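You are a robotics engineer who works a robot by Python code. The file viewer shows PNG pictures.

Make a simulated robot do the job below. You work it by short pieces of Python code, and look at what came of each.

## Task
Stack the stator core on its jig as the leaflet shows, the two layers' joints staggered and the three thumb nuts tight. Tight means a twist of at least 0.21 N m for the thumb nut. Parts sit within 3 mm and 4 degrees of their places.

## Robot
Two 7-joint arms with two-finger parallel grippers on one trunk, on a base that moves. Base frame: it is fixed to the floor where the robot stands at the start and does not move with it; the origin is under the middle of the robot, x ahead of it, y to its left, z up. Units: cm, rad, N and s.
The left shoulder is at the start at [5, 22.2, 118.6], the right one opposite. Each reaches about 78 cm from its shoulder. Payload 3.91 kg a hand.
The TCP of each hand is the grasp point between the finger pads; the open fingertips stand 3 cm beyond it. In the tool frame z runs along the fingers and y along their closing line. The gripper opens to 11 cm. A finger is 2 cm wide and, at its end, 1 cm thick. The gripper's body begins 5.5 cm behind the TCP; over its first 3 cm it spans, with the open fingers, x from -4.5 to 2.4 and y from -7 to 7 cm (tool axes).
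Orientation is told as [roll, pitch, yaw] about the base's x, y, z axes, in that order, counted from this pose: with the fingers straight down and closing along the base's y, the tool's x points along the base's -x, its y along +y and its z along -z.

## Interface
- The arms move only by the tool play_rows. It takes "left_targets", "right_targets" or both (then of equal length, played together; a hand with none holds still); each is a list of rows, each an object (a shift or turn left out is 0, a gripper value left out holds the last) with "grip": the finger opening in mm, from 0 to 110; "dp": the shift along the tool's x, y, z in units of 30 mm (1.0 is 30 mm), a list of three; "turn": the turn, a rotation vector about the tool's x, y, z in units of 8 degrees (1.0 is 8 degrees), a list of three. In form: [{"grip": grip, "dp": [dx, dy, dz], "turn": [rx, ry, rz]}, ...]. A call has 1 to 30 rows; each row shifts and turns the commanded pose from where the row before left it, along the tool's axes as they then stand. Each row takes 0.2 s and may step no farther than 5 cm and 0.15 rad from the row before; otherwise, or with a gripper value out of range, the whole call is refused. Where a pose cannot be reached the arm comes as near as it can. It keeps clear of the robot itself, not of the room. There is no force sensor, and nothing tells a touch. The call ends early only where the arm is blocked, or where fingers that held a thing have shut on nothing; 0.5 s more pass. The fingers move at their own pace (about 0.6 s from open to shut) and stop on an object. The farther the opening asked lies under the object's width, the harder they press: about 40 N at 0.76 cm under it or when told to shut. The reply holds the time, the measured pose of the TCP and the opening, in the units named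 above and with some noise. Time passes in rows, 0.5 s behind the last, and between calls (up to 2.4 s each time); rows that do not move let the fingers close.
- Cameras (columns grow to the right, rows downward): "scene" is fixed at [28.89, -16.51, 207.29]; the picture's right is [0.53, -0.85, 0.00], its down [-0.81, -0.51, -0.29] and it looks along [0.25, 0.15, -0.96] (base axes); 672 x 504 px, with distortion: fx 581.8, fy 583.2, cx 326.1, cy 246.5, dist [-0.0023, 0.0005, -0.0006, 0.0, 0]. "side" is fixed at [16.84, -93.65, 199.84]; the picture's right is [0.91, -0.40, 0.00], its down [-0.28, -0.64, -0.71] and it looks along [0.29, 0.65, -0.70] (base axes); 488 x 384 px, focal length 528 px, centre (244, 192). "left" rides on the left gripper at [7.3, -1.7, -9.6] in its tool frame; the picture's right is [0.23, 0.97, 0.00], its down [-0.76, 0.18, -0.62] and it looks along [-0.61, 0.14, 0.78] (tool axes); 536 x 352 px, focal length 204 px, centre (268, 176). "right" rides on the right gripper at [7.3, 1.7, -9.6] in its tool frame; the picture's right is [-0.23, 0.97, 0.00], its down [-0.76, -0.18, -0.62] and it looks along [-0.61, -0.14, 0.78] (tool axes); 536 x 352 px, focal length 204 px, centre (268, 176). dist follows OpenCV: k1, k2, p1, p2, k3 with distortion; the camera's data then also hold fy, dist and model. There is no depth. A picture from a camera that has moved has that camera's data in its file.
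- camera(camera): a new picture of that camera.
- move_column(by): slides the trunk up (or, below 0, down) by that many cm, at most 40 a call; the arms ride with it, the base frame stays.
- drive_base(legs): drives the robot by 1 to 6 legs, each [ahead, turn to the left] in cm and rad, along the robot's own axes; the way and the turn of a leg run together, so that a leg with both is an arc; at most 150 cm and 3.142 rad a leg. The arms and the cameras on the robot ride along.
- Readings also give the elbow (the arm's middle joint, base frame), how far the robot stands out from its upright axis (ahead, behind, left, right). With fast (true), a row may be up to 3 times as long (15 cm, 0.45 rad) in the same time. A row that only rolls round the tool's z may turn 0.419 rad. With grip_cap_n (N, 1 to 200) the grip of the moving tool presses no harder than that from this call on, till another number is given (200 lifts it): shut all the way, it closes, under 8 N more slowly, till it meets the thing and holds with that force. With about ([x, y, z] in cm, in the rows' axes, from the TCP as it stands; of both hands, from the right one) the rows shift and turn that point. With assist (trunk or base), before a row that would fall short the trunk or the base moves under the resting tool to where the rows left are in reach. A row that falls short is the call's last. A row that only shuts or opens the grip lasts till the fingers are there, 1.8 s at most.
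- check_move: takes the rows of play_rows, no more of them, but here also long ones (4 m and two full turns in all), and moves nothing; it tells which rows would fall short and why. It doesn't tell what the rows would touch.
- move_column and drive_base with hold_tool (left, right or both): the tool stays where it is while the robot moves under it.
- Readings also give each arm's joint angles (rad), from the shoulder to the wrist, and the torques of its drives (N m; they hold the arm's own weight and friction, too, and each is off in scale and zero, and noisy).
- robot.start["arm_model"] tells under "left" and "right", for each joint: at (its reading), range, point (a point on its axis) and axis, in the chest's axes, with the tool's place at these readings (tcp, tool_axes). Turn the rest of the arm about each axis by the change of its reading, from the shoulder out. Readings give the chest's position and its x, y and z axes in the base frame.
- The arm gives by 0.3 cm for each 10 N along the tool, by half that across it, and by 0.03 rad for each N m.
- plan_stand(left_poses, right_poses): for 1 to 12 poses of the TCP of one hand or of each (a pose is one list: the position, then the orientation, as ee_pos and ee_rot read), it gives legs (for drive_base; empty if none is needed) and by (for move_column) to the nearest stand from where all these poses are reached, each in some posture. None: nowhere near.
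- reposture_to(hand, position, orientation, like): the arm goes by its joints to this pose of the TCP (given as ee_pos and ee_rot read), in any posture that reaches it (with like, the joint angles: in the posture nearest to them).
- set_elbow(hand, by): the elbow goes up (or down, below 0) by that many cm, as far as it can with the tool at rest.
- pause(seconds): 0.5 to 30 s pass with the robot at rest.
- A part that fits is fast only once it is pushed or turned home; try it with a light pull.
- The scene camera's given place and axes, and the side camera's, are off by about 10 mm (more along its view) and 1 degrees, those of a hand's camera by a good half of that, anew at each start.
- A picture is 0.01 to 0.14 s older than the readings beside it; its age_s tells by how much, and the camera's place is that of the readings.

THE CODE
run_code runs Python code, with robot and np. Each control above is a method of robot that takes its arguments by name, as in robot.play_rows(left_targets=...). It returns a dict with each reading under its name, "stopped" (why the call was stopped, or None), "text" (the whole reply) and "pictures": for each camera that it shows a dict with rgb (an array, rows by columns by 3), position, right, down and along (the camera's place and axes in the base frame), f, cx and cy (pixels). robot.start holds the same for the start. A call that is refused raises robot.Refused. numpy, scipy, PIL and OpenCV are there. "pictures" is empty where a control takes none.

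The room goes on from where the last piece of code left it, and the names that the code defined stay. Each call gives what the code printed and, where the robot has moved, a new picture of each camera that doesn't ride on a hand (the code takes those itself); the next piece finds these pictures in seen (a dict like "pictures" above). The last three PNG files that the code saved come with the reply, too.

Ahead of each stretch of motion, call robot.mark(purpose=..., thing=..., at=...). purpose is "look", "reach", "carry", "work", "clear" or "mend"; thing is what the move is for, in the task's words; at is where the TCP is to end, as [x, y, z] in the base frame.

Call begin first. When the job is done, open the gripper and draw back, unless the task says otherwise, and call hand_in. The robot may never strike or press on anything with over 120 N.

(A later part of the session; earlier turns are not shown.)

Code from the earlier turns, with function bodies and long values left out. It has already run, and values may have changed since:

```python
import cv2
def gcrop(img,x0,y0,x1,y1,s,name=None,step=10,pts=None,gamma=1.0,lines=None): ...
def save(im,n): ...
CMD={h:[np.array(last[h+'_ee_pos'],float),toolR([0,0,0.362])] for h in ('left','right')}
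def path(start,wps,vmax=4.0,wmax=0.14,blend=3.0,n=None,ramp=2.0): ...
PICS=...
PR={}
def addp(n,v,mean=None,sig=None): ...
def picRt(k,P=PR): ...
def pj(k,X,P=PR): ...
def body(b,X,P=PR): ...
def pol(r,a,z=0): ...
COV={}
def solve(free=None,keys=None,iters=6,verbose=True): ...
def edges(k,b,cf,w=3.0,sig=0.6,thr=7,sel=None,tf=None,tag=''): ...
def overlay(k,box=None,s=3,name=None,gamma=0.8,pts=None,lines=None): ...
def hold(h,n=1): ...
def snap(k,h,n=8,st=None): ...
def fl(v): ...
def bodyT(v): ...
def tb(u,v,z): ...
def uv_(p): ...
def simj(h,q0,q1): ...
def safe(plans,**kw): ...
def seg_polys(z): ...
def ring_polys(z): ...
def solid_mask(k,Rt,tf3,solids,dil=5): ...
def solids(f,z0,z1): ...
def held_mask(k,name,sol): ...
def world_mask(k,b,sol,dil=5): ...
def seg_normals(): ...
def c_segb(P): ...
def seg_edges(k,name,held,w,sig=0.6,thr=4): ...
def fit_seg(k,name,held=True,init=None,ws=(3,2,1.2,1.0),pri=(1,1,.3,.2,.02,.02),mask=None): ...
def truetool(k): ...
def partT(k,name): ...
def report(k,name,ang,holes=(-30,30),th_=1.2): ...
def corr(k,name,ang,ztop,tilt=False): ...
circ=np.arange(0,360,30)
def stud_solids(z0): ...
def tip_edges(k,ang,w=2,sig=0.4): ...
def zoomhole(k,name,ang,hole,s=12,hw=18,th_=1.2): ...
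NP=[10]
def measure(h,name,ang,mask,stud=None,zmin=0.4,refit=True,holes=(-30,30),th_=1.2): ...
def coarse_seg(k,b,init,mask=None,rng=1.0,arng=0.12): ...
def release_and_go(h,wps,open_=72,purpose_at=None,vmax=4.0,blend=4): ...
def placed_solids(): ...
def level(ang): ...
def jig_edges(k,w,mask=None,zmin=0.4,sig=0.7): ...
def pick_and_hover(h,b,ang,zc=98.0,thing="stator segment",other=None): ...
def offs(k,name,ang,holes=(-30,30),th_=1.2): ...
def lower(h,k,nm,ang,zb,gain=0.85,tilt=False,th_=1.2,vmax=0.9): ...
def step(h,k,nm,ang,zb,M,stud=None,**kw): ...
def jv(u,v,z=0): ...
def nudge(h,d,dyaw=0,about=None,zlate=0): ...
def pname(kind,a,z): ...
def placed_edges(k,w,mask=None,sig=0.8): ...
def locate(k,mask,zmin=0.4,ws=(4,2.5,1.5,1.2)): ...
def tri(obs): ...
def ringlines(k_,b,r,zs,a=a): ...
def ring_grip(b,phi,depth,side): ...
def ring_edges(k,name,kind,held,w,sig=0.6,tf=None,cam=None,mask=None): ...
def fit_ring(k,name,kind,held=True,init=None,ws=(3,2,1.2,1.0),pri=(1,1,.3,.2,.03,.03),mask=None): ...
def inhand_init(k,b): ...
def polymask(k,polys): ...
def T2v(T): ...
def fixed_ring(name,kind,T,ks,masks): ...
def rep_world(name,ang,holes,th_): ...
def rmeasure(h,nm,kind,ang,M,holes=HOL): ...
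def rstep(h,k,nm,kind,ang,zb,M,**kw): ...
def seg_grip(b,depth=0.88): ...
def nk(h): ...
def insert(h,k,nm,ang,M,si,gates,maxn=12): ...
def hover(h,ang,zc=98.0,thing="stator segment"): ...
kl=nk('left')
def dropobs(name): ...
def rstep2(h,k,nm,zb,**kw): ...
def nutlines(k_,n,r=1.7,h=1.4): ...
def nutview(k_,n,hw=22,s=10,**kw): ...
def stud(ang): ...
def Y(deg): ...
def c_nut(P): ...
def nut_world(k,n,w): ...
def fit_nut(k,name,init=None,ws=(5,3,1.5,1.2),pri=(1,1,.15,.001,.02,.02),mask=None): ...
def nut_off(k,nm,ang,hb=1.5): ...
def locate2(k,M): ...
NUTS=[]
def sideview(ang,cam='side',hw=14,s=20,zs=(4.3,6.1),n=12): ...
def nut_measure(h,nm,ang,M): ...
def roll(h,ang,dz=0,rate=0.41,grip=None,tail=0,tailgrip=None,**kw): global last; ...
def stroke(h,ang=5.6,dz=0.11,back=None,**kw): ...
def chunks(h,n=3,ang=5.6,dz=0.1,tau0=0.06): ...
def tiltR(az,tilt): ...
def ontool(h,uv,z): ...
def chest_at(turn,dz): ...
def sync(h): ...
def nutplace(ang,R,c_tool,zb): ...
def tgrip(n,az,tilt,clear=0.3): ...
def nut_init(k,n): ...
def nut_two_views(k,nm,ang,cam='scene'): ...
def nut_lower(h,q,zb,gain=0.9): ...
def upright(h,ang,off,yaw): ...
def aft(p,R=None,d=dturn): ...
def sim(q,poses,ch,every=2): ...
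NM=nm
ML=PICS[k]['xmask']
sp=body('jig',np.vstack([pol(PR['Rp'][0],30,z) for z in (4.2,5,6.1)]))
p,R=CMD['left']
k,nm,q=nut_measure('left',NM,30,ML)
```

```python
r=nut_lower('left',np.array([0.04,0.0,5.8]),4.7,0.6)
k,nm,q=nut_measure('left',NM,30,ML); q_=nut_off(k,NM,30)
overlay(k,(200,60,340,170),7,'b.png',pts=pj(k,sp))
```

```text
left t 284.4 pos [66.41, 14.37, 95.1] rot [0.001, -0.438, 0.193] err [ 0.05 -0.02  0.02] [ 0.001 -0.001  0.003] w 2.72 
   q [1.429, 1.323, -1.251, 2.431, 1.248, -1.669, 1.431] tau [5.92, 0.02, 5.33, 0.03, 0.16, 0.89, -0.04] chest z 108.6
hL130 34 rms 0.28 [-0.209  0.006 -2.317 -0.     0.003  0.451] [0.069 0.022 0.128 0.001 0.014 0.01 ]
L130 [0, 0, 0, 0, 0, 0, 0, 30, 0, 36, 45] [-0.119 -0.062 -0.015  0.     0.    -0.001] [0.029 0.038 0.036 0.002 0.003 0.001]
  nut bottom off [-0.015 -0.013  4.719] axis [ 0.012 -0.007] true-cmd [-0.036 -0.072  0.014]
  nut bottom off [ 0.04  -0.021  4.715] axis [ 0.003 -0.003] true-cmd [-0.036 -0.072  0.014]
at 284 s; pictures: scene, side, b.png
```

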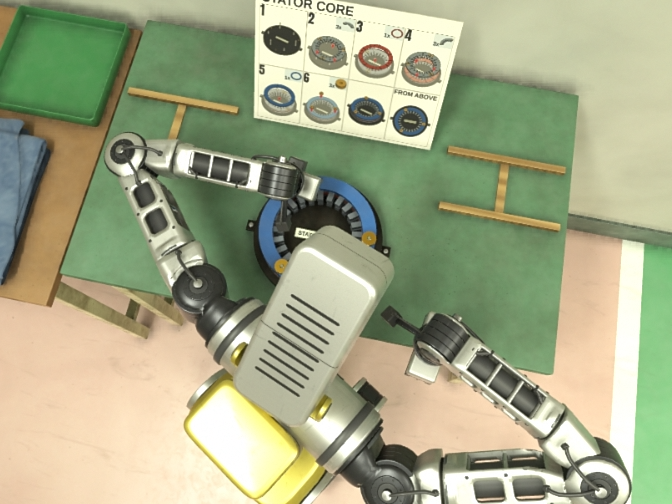

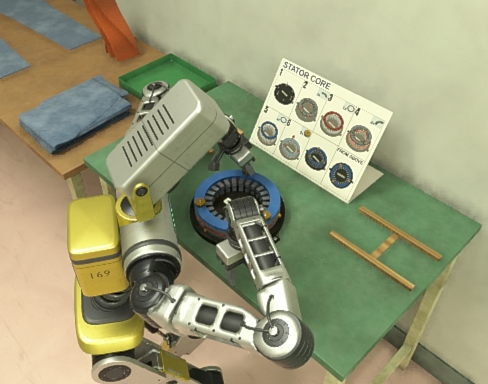

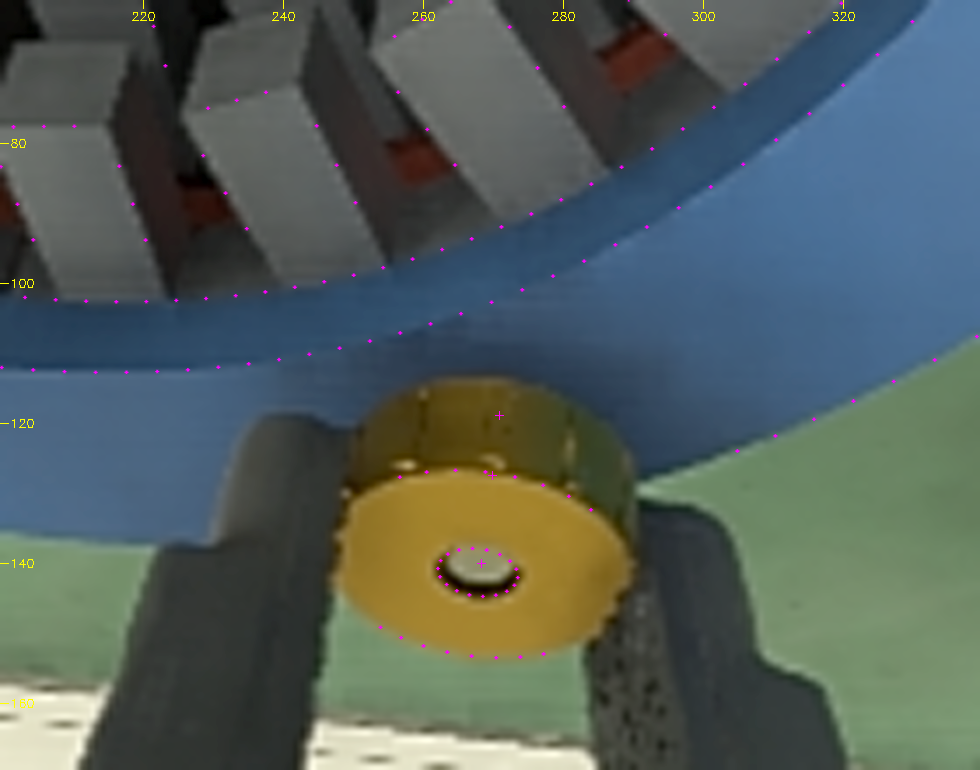

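```python
tgt=body('jig',pol(PR['Rp'][0],30,8.34))[0]
robot.mark(purpose="work",thing="thumb nut",at=fl(tgt-[0,0,0.55]))
off=np.array([-0.05,-0.07,0.0])
r=upright('left',30,off,12)
print([ (k_,v_) for k_,v_ in r.items() if 'allow' in k_])
k=nk('left'); 
Mw=world_mask(k,'jig',[np.vstack([pol(1.6,circ,4.7),pol(1.6,circ,6.3)])+pol(11,30)],5)
locate2(k,Mw); tt=truetool(k); print('tool over stud',(np.linalg.inv(bodyT(PR['jig']))@np.r_[tt[0]+tt[1][:,2]*2.6,1])[:3]-pol(PR['Rp'][0],30)[0])
addp('w3',body('jig',pol(PR['Rp'][0],30,6.22))[0],None,[1,1,.1])
for w in (3,1.5,1.2): n=nut_world(k,'w3',w); solve(['w3'],verbose=False)
print(n,(np.linalg.inv(bodyT(PR['jig']))@np.r_[PR['w3'],1])[:3]-pol(PR['Rp'][0],30)[0], nut_init(k,'w3'))
overlay(k,(160,40,380,210),5,'b.png')
```

```text
left t 286.4 pos [67.13, 14.48, 95.02] rot [0.002, -0.002, 0.577] err [-0.01 -0.09 -0.01] [ 0.003 -0.001  0.003] w 4.43 
   q [1.429, 1.21, -1.211, 2.084, 1.639, -1.796, 1.63] tau [8.58, 0.73, 5.55, -0.2, 0.12, -0.08, 0.08] chest z 108.6
[("left joints allow a turn about the tool's z of", [4.538, -1.396])]
L131 [0, 0, 0, 0, 0, 0, 3, 7, 0, 22, 43] [ 0.007  0.002 -0.024 -0.    -0.    -0.002] [0.044 0.044 0.025 0.003 0.003 0.001]
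tool over stud [ 0.071 -0.069  5.763]
54 [0.049 0.004 6.153] [-0.006  0.077 -2.21   0.    -0.001  0.002]
at 286 s; pictures: scene, side, b.png
```

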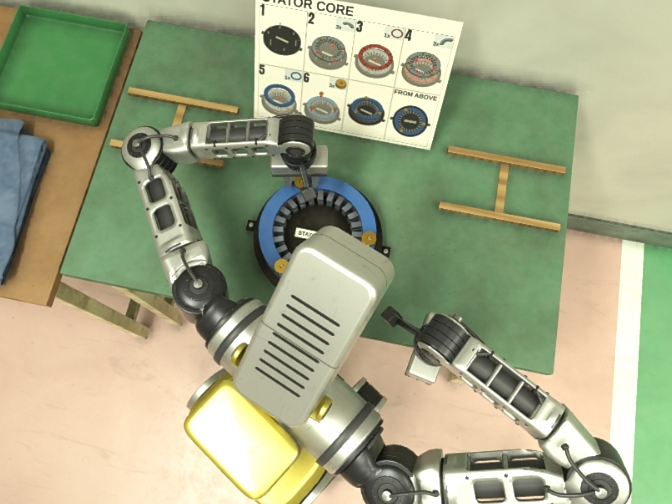

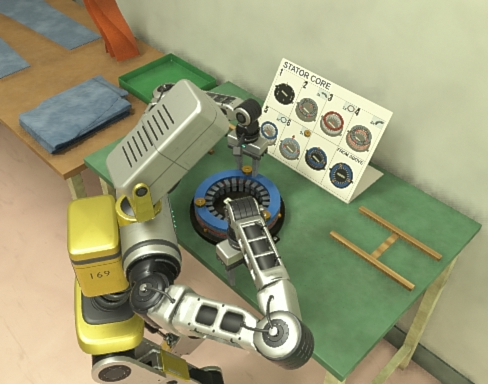

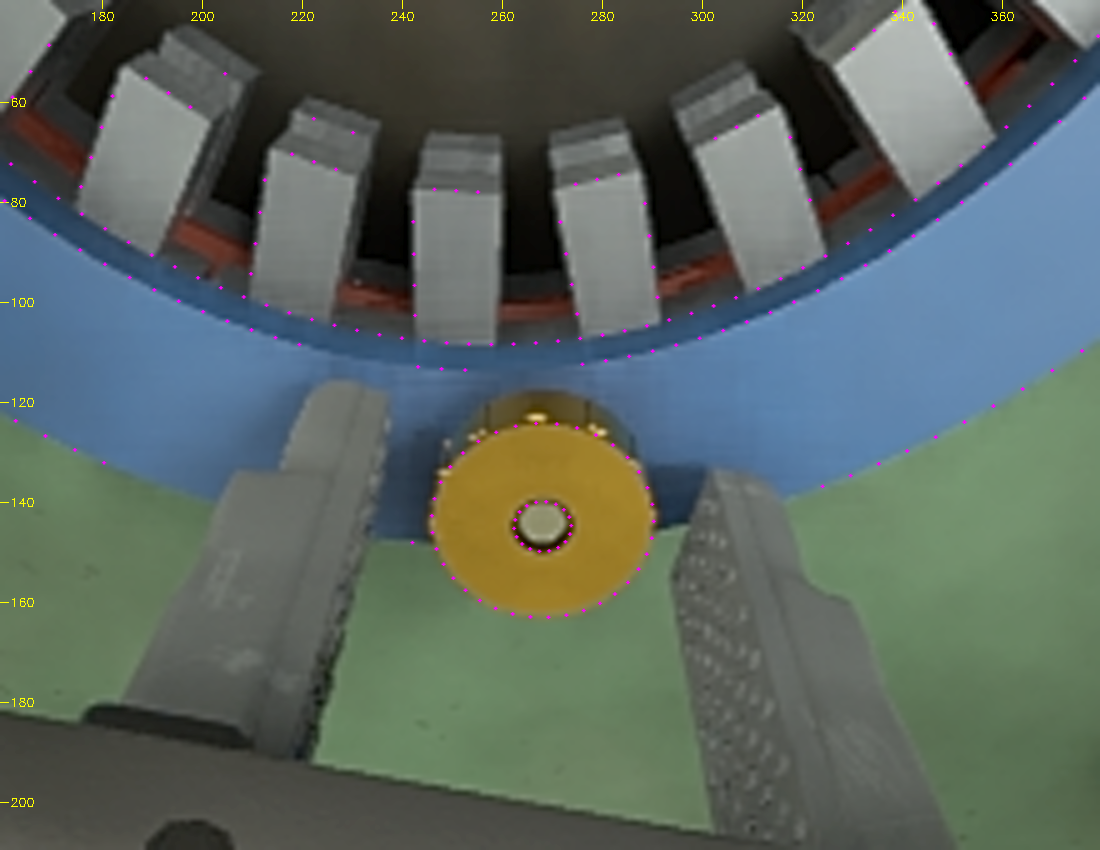

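```python
r=roll('left',-1.2,tailgrip=0,grip_cap_n=25)
r=roll('left',5.6,dz=0.15)
addp('hLu',np.array([0,0,-2.2,0,0,0.]),None,[1,1,.15,.001,.02,.02])
k=nk('left'); fit_nut(k,'h'+k,PR['hLu']); ML=PICS[k]['xmask']; locate2(k,ML); q=nut_off(k,'h'+k,30)
overlay(k,(160,40,380,210),5,'b.png')
```

```text
left t 288.6 pos [67.08, 14.48, 95.01] rot [0.003, 0.002, 1.776] err [-0.06 -0.09 -0.02] [-0.003  0.003  0.002] w 2.72 
   q [1.45, 1.215, -1.234, 2.082, 1.648, -1.785, 2.824] tau [8.2, 1.61, 6.06, -0.97, -0.43, 0.04, 0.0] chest z 108.57
left t 292.0 pos [67.11, 14.43, 94.86] rot [0.003, -0.001, 2.455] err [-0.03 -0.14 -0.02] [-0.002  0.003 -0.003] w 2.72 
   q [1.375, 1.208, -1.152, 2.082, 1.63, -1.808, -2.779] tau [7.35, 1.46, 5.6, -0.74, -0.52, -0.01, -0.01] chest z 108.62
hL132 35 rms 0.35 [ 0.101  0.079 -2.26  -0.    -0.007 -0.002] [0.055 0.018 0.098 0.001 0.017 0.016]
L132 [6, 30, 0, 0, 0, 24, 4, 4, 41, 75, 12] [0.125 0.161 0.012 0.002 0.001 0.023] [0.027 0.032 0.037 0.002 0.001 0.001]
  nut bottom off [-0.071 -0.002  4.485] axis [-0.002 -0.005] true-cmd [ 0.016 -0.103  0.055]
at 292 s; pictures: scene, side, b.png
```

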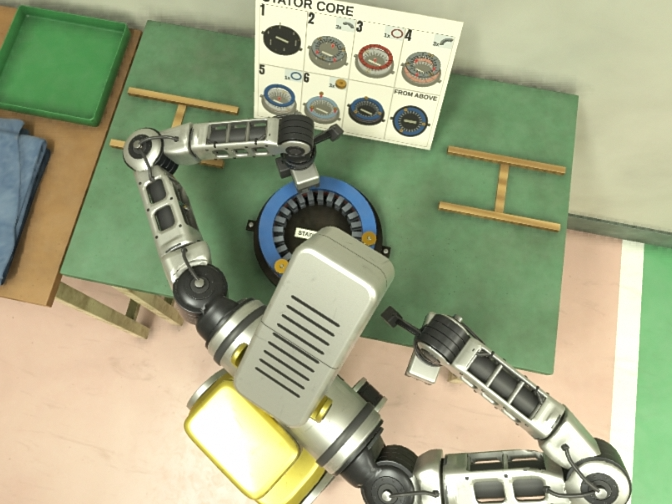

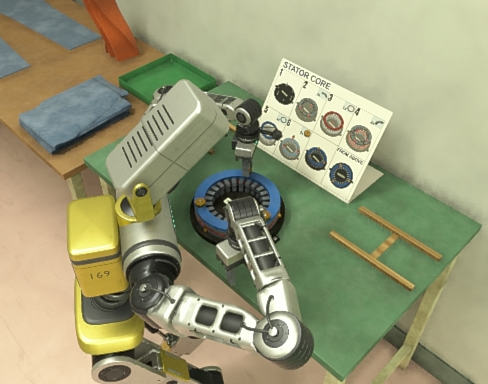

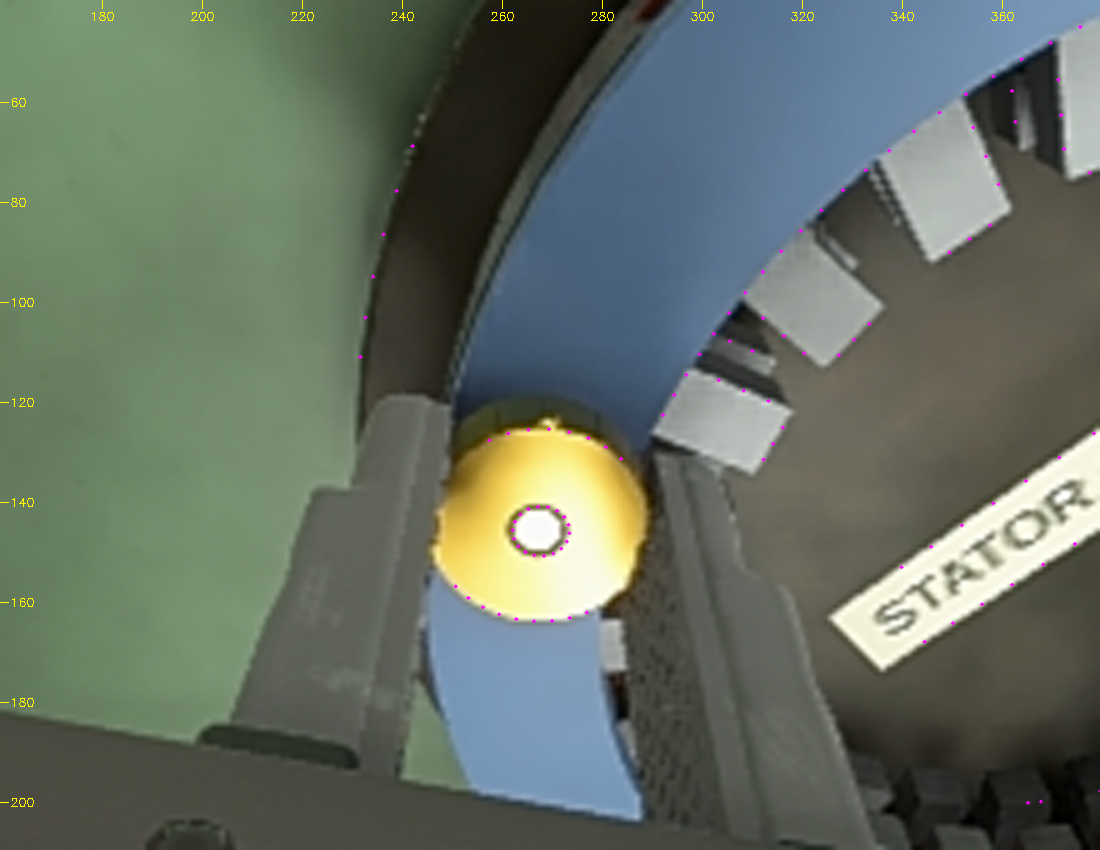

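```python
for i in range(2):
    r=stroke('left',dz=0.13)
    k,nm,q=nut_measure('left','hLu',30,ML)
    if abs(r['left_joint torques'][6]-0.03)>0.2 or r['stopped']: print('torque'); break
overlay(k,(160,40,380,210),5,'b.png')
```

```text
left t 296.9 pos [67.07, 14.5, 94.97] rot [0.001, -0.001, 1.774] err [-0.07 -0.07  0.09] [ 0.001  0.001 -0.   ] w 2.75 
   q [1.447, 1.215, -1.237, 2.084, 1.644, -1.782, 2.827] tau [8.2, 1.22, 6.16, -1.37, -0.53, -0.02, -0.03] chest z 108.67
left t 300.3 pos [67.17, 14.41, 94.88] rot [0.0, 0.002, 2.456] err [ 0.03 -0.16  0.13] [-0.001 -0.002 -0.002] w 2.72 
   q [1.41, 1.211, -1.19, 2.086, 1.637, -1.798, -2.775] tau [7.71, 1.95, 5.91, -0.36, 0.01, -0.54, -0.03] chest z 108.34
hL133 34 rms 0.39 [ 0.12   0.07  -2.242  0.     0.007 -0.009] [0.055 0.018 0.099 0.001 0.017 0.016]
L133 [5, 30, 0, 0, 0, 20, 5, 3, 34, 67, 12] [ 0.167  0.257 -0.073 -0.003  0.001  0.017] [0.028 0.033 0.04  0.002 0.001 0.001]
  nut bottom off [ 0.    -0.002  4.419] axis [ 0.007 -0.001] true-cmd [ 0.091 -0.085  0.102]
left t 304.8 pos [67.05, 14.61, 94.77] rot [0.002, 0.0, 1.773] err [-0.09  0.04  0.02] [-0.     0.002 -0.001] w 2.82 
   q [1.447, 1.218, -1.239, 2.084, 1.644, -1.78, 2.822] tau [8.04, 0.87, 5.95, -0.56, -0.17, 0.0, 0.1] chest z 108.42
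left t 308.2 pos [67.06, 14.52, 94.79] rot [-0.001, -0.002, 2.457] err [-0.08 -0.05  0.17] [ 0.002  0.001 -0.001] w 2.72 
   q [1.37, 1.21, -1.159, 2.089, 1.621, -1.801, -2.773] tau [7.82, 1.14, 5.94, -0.33, 0.01, -0.03, -0.03] chest z 108.69
hL134 33 rms 0.32 [ 0.044  0.043 -2.15   0.     0.006 -0.003] [0.055 0.018 0.098 0.001 0.017 0.016]
L134 [5, 29, 0, 0, 0, 18, 5, 2, 34, 64, 12] [ 0.191  0.124 -0.219 -0.001  0.005  0.015] [0.027 0.033 0.038 0.002 0.001 0.001]
  nut bottom off [0.027 0.007 4.329] axis [ 0.008 -0.002] true-cmd [ 0.048 -0.051  0.049]
at 308 s; pictures: scene, side, b.png
```

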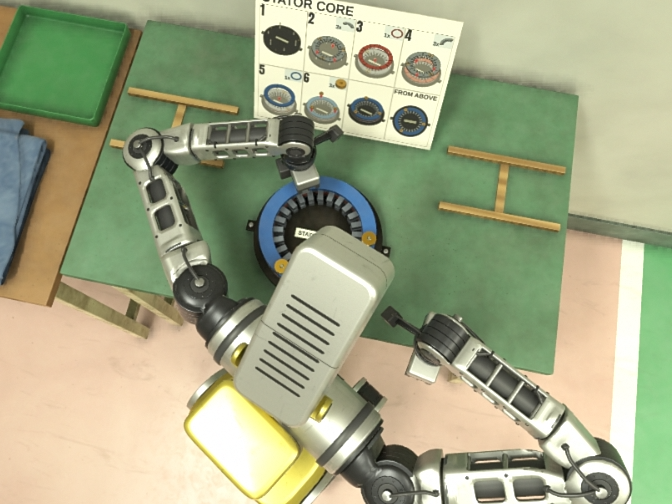

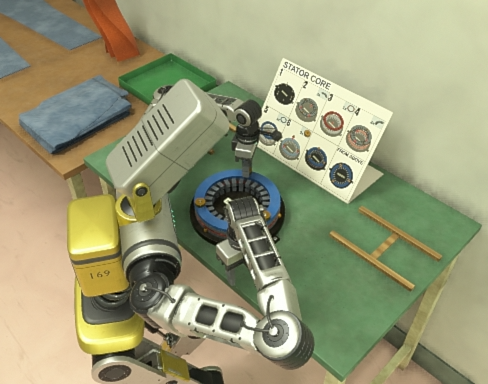

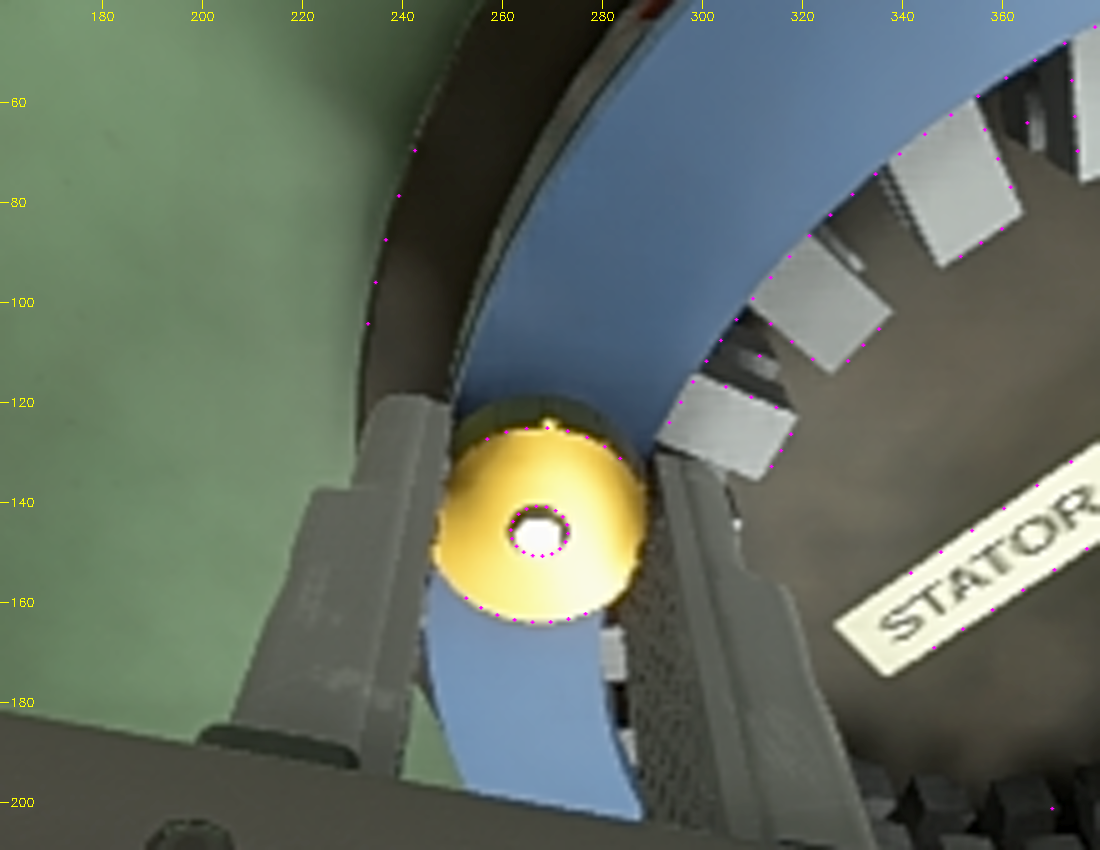

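```python
roll('left',-5.6,grip=42,tailgrip=0)
print(chunks('left',2,5.6,0.08,0.03))
k,nm,q=nut_measure('left','hLu',30,ML)
overlay(k,(160,40,380,210),5,'b.png')
```

```text
left t 312.7 pos [67.05, 14.53, 94.77] rot [0.0, 0.0, 1.773] err [-0.09 -0.04  0.15] [-0.     0.    -0.001] w 2.79 
   q [1.41, 1.215, -1.208, 2.089, 1.627, -1.785, 2.826] tau [8.56, 1.04, 6.07, -0.71, -0.24, -0.01, 0.03] chest z 108.71
left t 314.7 pos [67.18, 14.55, 94.62] rot [0.0, -0.002, -1.026] err [ 0.04 -0.02  0.04] [-0.002 -0.001 -0.   ] w 2.73 
   q [1.384, 1.215, -1.178, 2.091, 1.623, -1.789, 0.024] tau [7.68, 1.05, 5.92, -0.21, 0.06, -0.1, -0.06] chest z 108.7
left t 316.7 pos [67.12, 14.48, 94.52] rot [-0.002, -0.003, 2.457] err [-0.02 -0.09 -0.02] [ 0.003  0.001 -0.001] w 2.73 
   q [1.363, 1.208, -1.155, 2.089, 1.618, -1.801, -2.773] tau [7.9, 1.13, 5.94, 0.1, -0.04, -0.01, -0.07] chest z 108.7
(5.6, False)
hL135 34 rms 0.44 [ 0.047  0.027 -2.129 -0.     0.001 -0.   ] [0.055 0.018 0.099 0.001 0.017 0.016]
L135 [5, 25, 0, 0, 0, 19, 4, 2, 34, 72, 12] [ 0.212  0.074 -0.083  0.006  0.006  0.015] [0.027 0.032 0.038 0.002 0.001 0.001]
  nut bottom off [0.039 0.016 4.227] axis [ 0.003 -0.008] true-cmd [ 0.053 -0.074  0.005]
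at 317 s; pictures: scene, side, b.png
```

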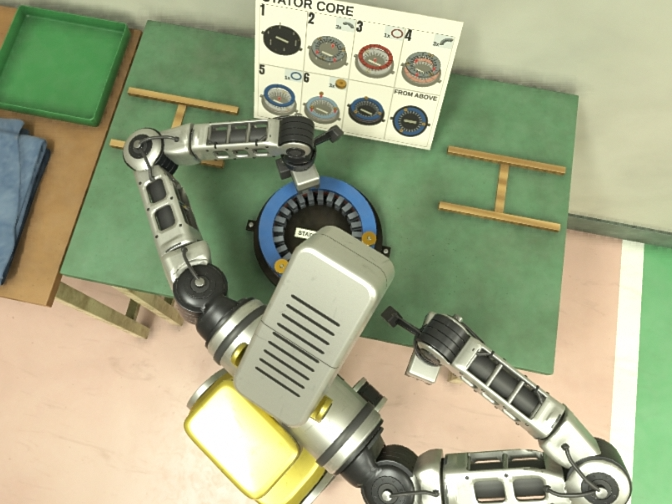

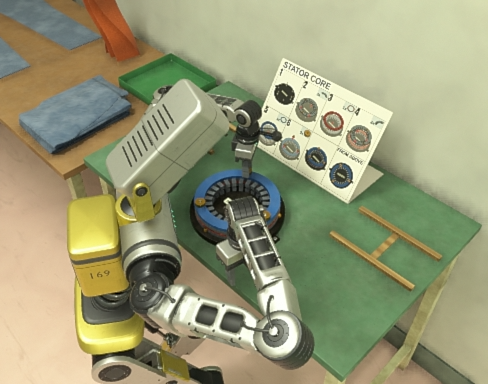

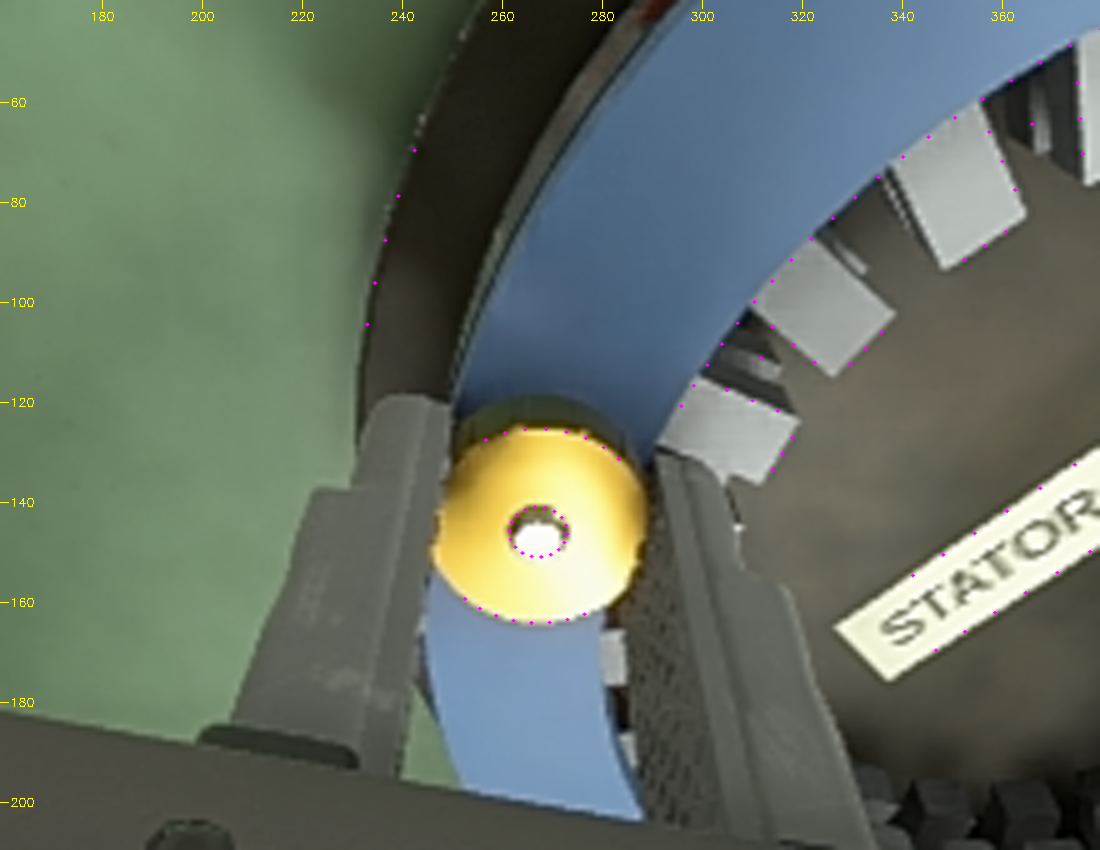

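```python
roll('left',-2.4,grip=42,tailgrip=0)
done=0
for a in (0.4,0.5,0.6,0.9):
    r=roll('left',a); done+=a
    if abs(r['left_joint torques'][6]-0.03)>0.17 or r['stopped']: break
print(done)
```

```text
left t 319.9 pos [67.11, 14.49, 94.53] rot [0.001, -0.003, -1.43] err [-0.03 -0.08 -0.01] [-0.003 -0.001 -0.004] w 2.73 
   q [1.393, 1.216, -1.187, 2.093, 1.625, -1.785, -0.377] tau [8.06, 1.38, 5.82, 0.02, 0.04, -0.04, 0.04] chest z 108.45
left t 320.7 pos [67.12, 14.53, 94.52] rot [0.002, -0.002, -1.813] err [-0.02 -0.04 -0.02] [-0.002 -0.001  0.013] w 2.73 
   q [1.377, 1.215, -1.171, 2.089, 1.623, -1.791, -0.764] tau [7.87, 0.84, 5.8, -0.09, 0.14, -0.07, -0.37] chest z 108.45
0.4
at 321 s; pictures: scene, side
```

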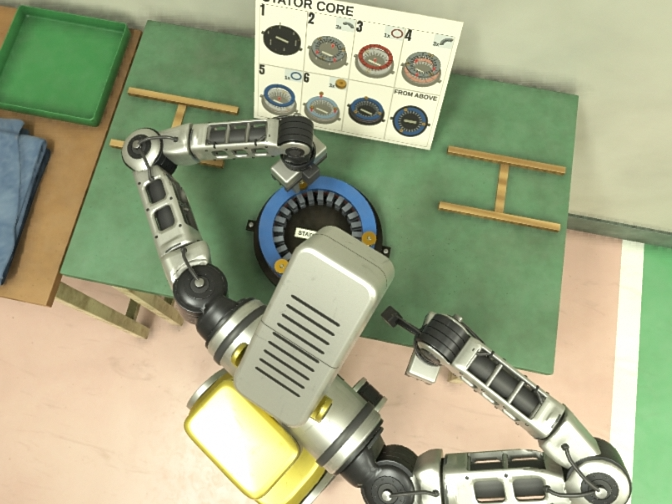

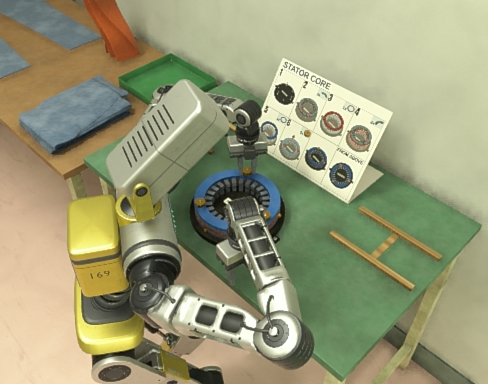

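```python
NUTS.append(np.vstack([pol(1.6,circ,4.3),pol(1.6,circ,5.8)])+pol(11,30))
p,R=CMD['left']; end=tb(10,24,107)
pp=path(CMD['left'],[(p+[0,0,7],R),(end,R)])
robot.mark(purpose="clear",thing="thumb nut",at=fl(end))
r=safe({'left':(hold('left',2)+pp,[55]+[None]*(len(pp)+1))})
kl=nk('left'); kr=nk('right')
ks='V%d'%NP[0]; NP[0]+=1; snap(ks,'scene',16); kd='V%d'%NP[0]; NP[0]+=1; snap(kd,'side',16)
save(np.vstack([gcrop(PICS[kl]['rgb'],0,0,536,260,2,step=40,gamma=0.8),gcrop(PICS[kr]['rgb'],0,0,536,260,2,step=40,gamma=0.8)]),'a.png')
save(gcrop(PICS[ks]['rgb'],230,0,480,310,4,step=40,gamma=0.9),'b.png')
save(gcrop(PICS[kd]['rgb'],170,150,310,260,8,step=40,gamma=0.8),'c.png')
```

```text
Traceback (most recent call last):
  File "code113", line 5, in <module>
    r=safe({'left':(hold('left',2)+pp,[55]+[None]*(len(pp)+1))})
  File "code18", line 5, in safe
    if not t.startswith('every row'): raise RuntimeError(t)
                                      ^^^^^^^^^^^^^^^^^^^^^
RuntimeError: left hand would fall short: row 9, 10, 11 (row 9: joint 1, 6 at its end (1 is at the shoulder); short by 2.2 cm and 0.0 rad; another posture of the arm reaches the last pose; with assist the robot looks for a place from which the rows are in reach)
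at 321 s; pictures: scene, side
```

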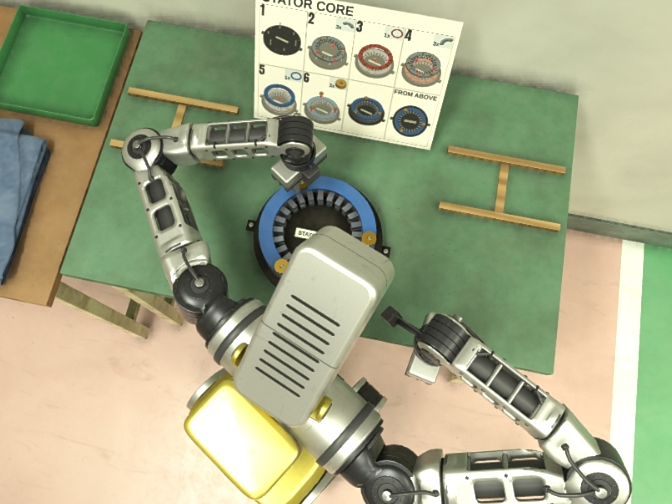

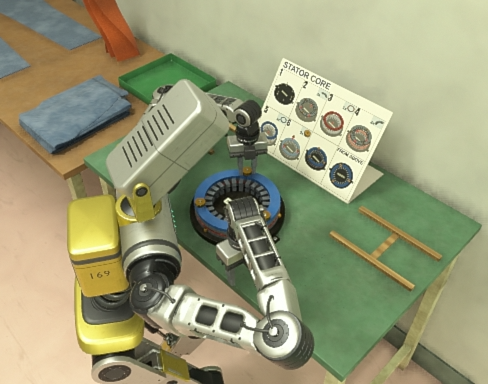

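```python
p,R=CMD['left']; end=tb(10,26,101)
pp=path(CMD['left'],[(p+[0,0,6],R),(end,R)])
robot.mark(purpose="clear",thing="thumb nut",at=fl(end))
r=safe({'left':(hold('left',2)+pp,[55]+[None]*(len(pp)+1))})
kl=nk('left'); kr=nk('right')
ks='V%d'%NP[0]; NP[0]+=1; snap(ks,'scene',16); kd='V%d'%NP[0]; NP[0]+=1; snap(kd,'side',16)
save(np.vstack([gcrop(PICS[kl]['rgb'],0,0,536,260,2,step=40,gamma=0.8),gcrop(PICS[kr]['rgb'],0,0,536,260,2,step=40,gamma=0.8)]),'a.png')
save(gcrop(PICS[ks]['rgb'],230,0,480,310,4,step=40,gamma=0.9),'b.png')
save(gcrop(PICS[kd]['rgb'],170,150,310,260,8,step=40,gamma=0.8),'c.png')
```

```text
left t 323.6 pos [60.11, 33.69, 100.9] rot [0.001, -0.005, -1.823] err [-0.1  -0.13 -0.1 ] [-0.005  0.     0.003] w 5.51 
   q [1.473, 1.817, -1.089, 2.018, 1.772, -1.906, -1.4] tau [2.58, 1.01, 5.93, -1.06, 0.03, -0.15, 0.06] chest z 108.46
at 324 s; pictures: scene, side, a.png, b.png, c.png
```

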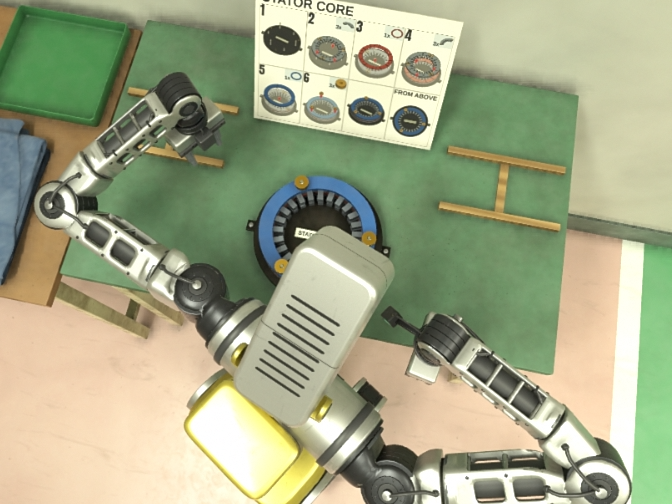

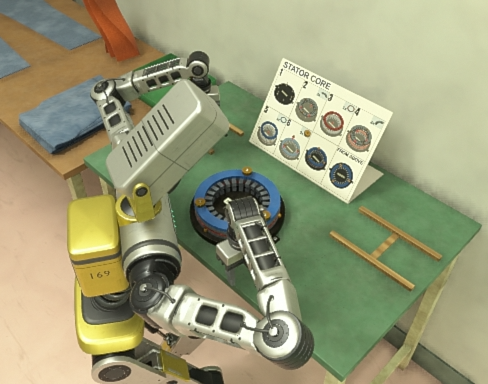

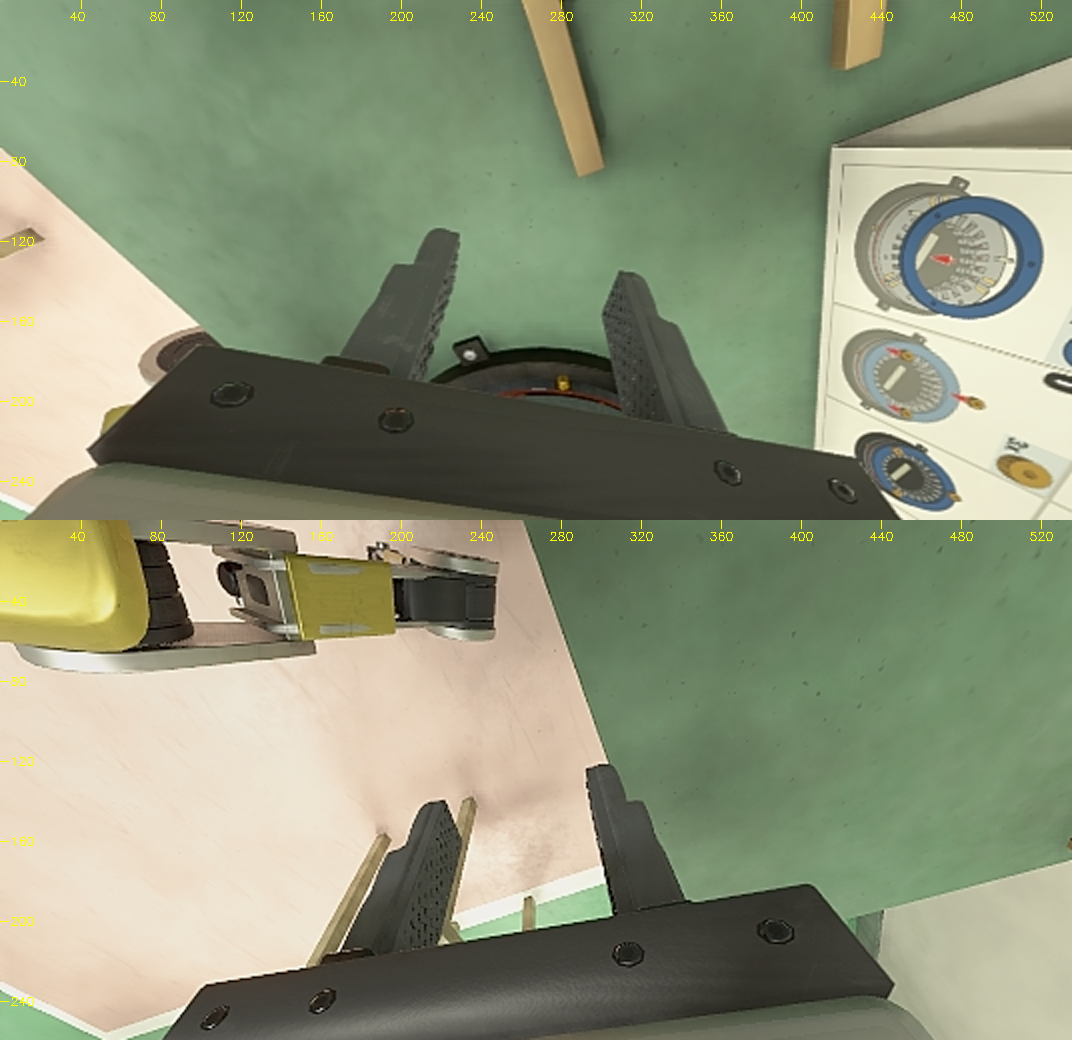

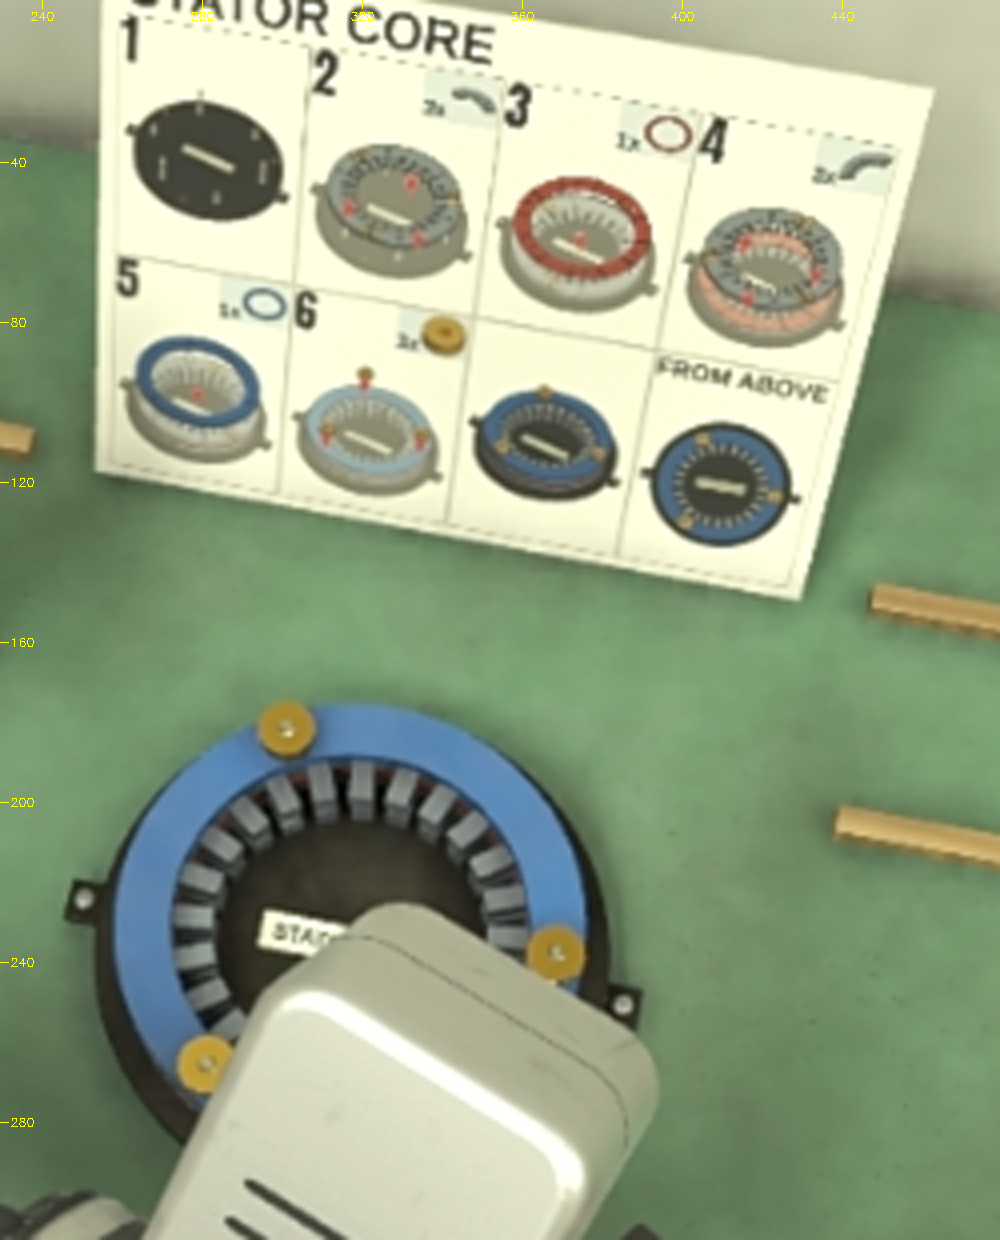

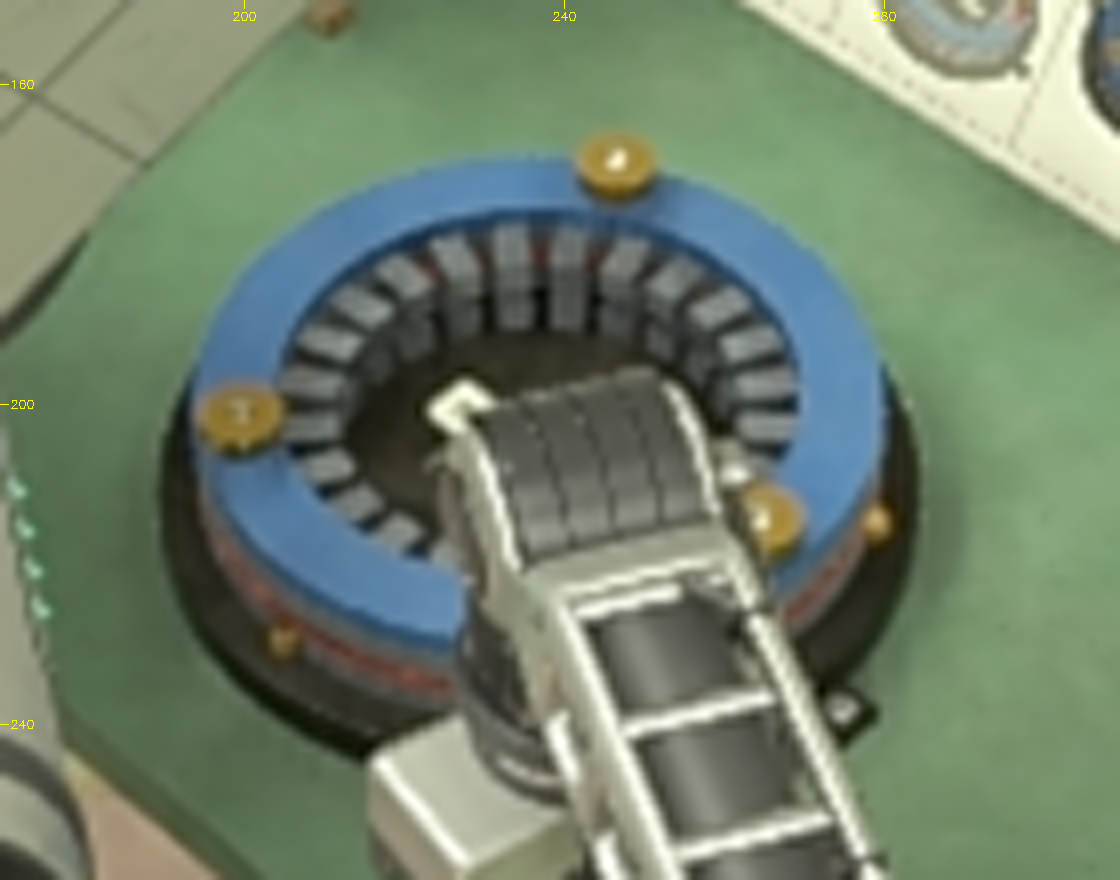

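```python
print('wblue',PR['wblue'],'bth',PR['bth'],'bd',PR['bd'],'th',PR['th'],'rth',PR['rth'],'nd',PR['nd'], 'blue top in jig',PR['wblue'][2]-PR['jig'][2])
for ang in (-90,150,30):
    n='f%d'%ang; addp(n,body('jig',pol(PR['Rp'][0],ang,5.7))[0],None,[.03,.03,1])
    for w in (1.5,1.0,1.0):
        for kk in (ks,kd):
            cam_=picRt(kk)[1]-PR[n]
            edges(kk,n,c_nut,w=w,tf=(lambda X,P,kk=kk,n=n:pj(kk,X+P[n],P)),sig=0.4,sel=lambda X,uv,c=cam_:(np.linalg.norm(X,axis=1)>1)&(X[:,:2]@c[:2]<0.2*np.linalg.norm(c[:2])))
        solve([n],verbose=False)
    print(ang,(np.linalg.inv(bodyT(PR['jig']))@np.r_[PR[n],1])[:3]-pol(PR['Rp'][0],ang)[0],COV[n])
a=np.asarray(robot.start['pictures']['scene']['rgb']).astype(float); b=np.asarray(PICS[ks]['rgb']).astype(float)
save(cv2.resize(((a+b)/2).astype(np.uint8),None,fx=2,fy=2,interpolation=cv2.INTER_CUBIC),'a.png')
save(np.hstack([gcrop(PICS['R121']['rgb'],220,100,300,180,7,step=20,gamma=0.7),gcrop(PICS['R121']['rgb'],490,252,530,292,14,step=20,gamma=0.7)]),'b.png')
```

```text
wblue [60.111  5.965 90.968  2.978  0.002  0.001] bth [1.001] bd [ 9.578 12.487] th [1.193] rth [0.286] nd [1.52  0.393 1.   ] blue top in jig 4.27970624485134
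-90 [-0.029 -0.     5.767] [0.023 0.021 0.062]
150 [0.015 0.016 5.661] [0.02  0.023 0.059]
30 [ 0.001 -0.01   5.682] [0.022 0.024 0.054]
at 324 s; pictures: a.png, b.png
```

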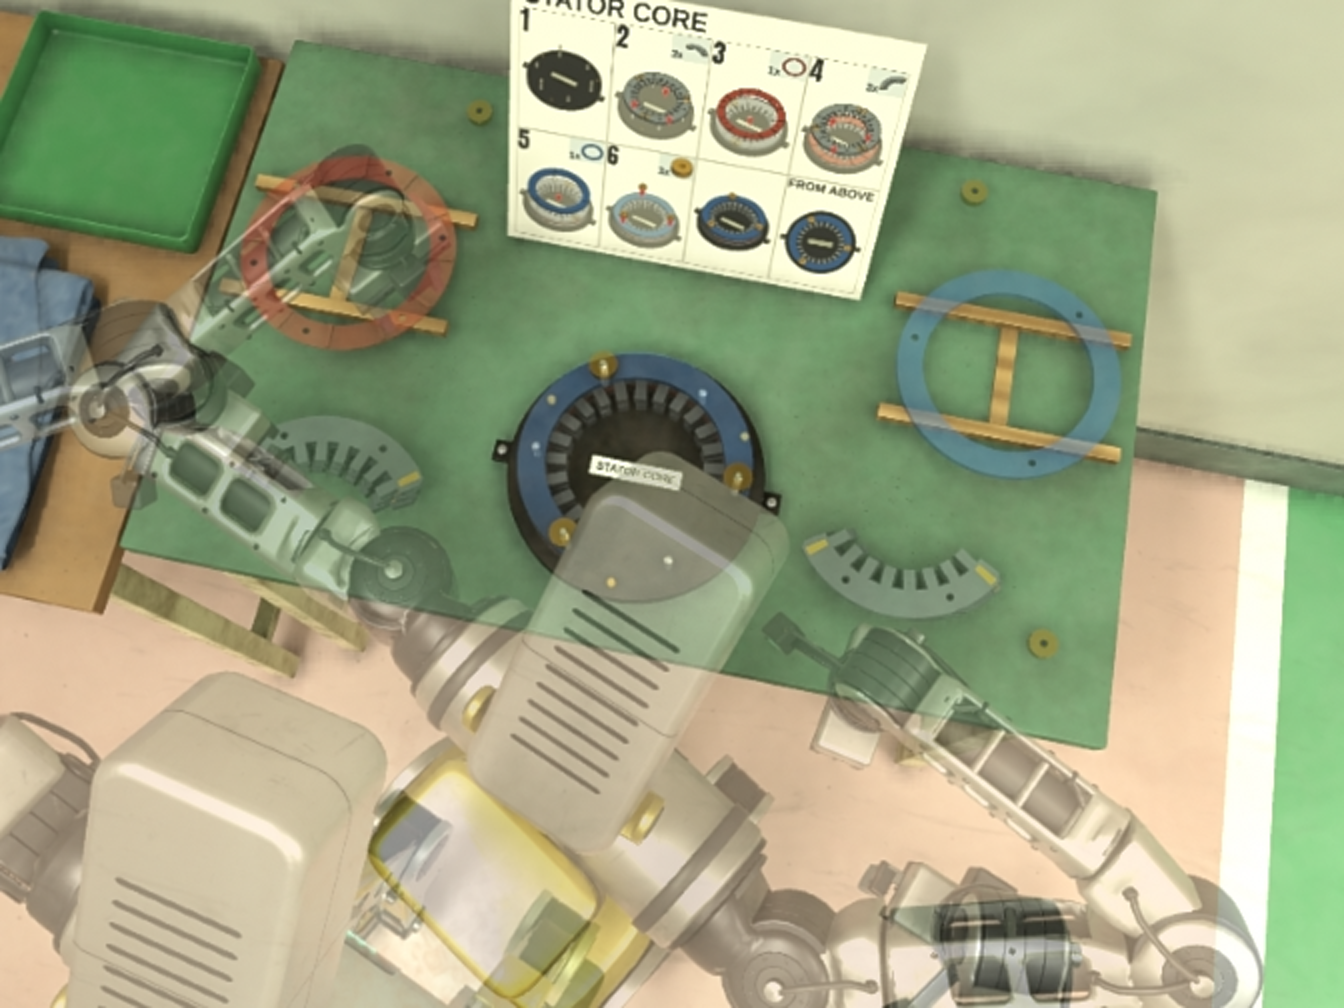

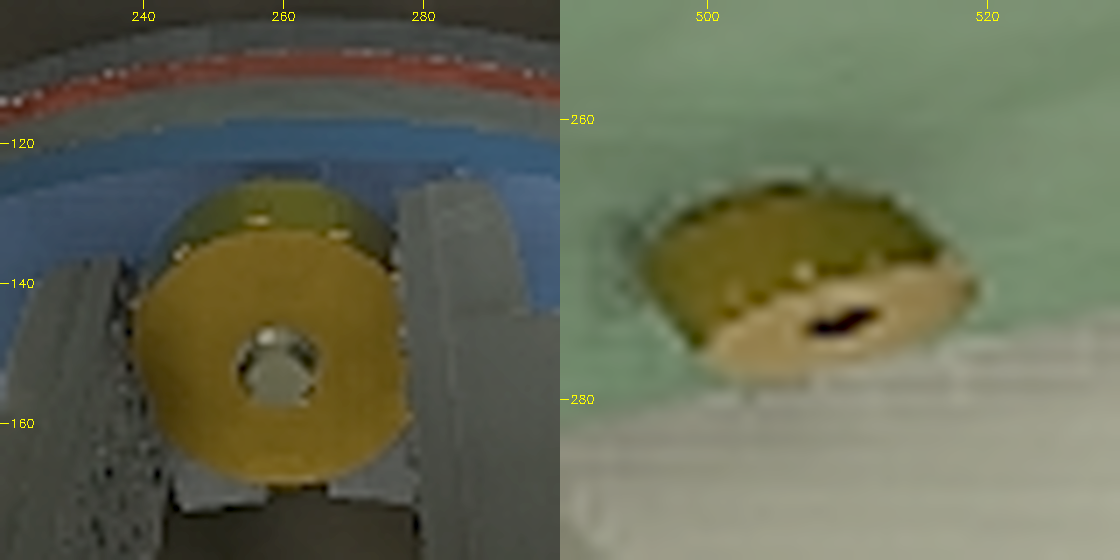

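```python
for n in PR:
    if n.startswith('Pseg') or n in('wred','wblue','rd','red'):
        v=PR[n]; print(n,v, (uv_(v[:3])-[0,0,PR['jig'][2]]).round(2) if len(v)>3 else '', np.degrees(v[3]-PR['jig'][3]).round(1) if len(v)>3 else '')
save(np.vstack([gcrop(PICS['R121']['rgb'],160,70,380,170,5,step=20,gamma=0.55),gcrop(PICS['L130']['rgb'],100,20,320,120,5,step=20,gamma=0.55)]),'b.png')
```

```text
red [65.104 49.033 86.568  0.19 ] [20.   38.46 -0.12] -10.0
rd [ 9.57  12.484]  
Pseg-120_13 [-0.017  0.04   1.297 -2.092] [-58.32  15.95 -85.39] -140.8
Pseg120_13 [-0.043  0.023  1.304  2.094] [-58.35  15.94 -85.38] 99.1
Pseg0_13 [-0.023 -0.027  1.292  0.001] [-58.35  15.88 -85.4 ] -20.9
wred [60.12   5.958 88.284 -1.207 -0.     0.   ] [-0.04  0.01  1.6 ] -90.1
Pseg180_32 [-0.046 -0.01   3.299  3.143] [-58.37  15.91 -83.39] 159.2
Pseg-60_33 [ 0.064  0.022  3.274 -1.048] [-58.25  15.9  -83.41] -81.0
Pseg60_33 [0.019 0.042 3.296 1.048] [-58.29  15.93 -83.39] 39.1
wblue [60.111  5.965 90.968  2.978  0.002  0.001] [-0.04  0.02  4.28] 149.7
at 324 s; pictures: b.png
```

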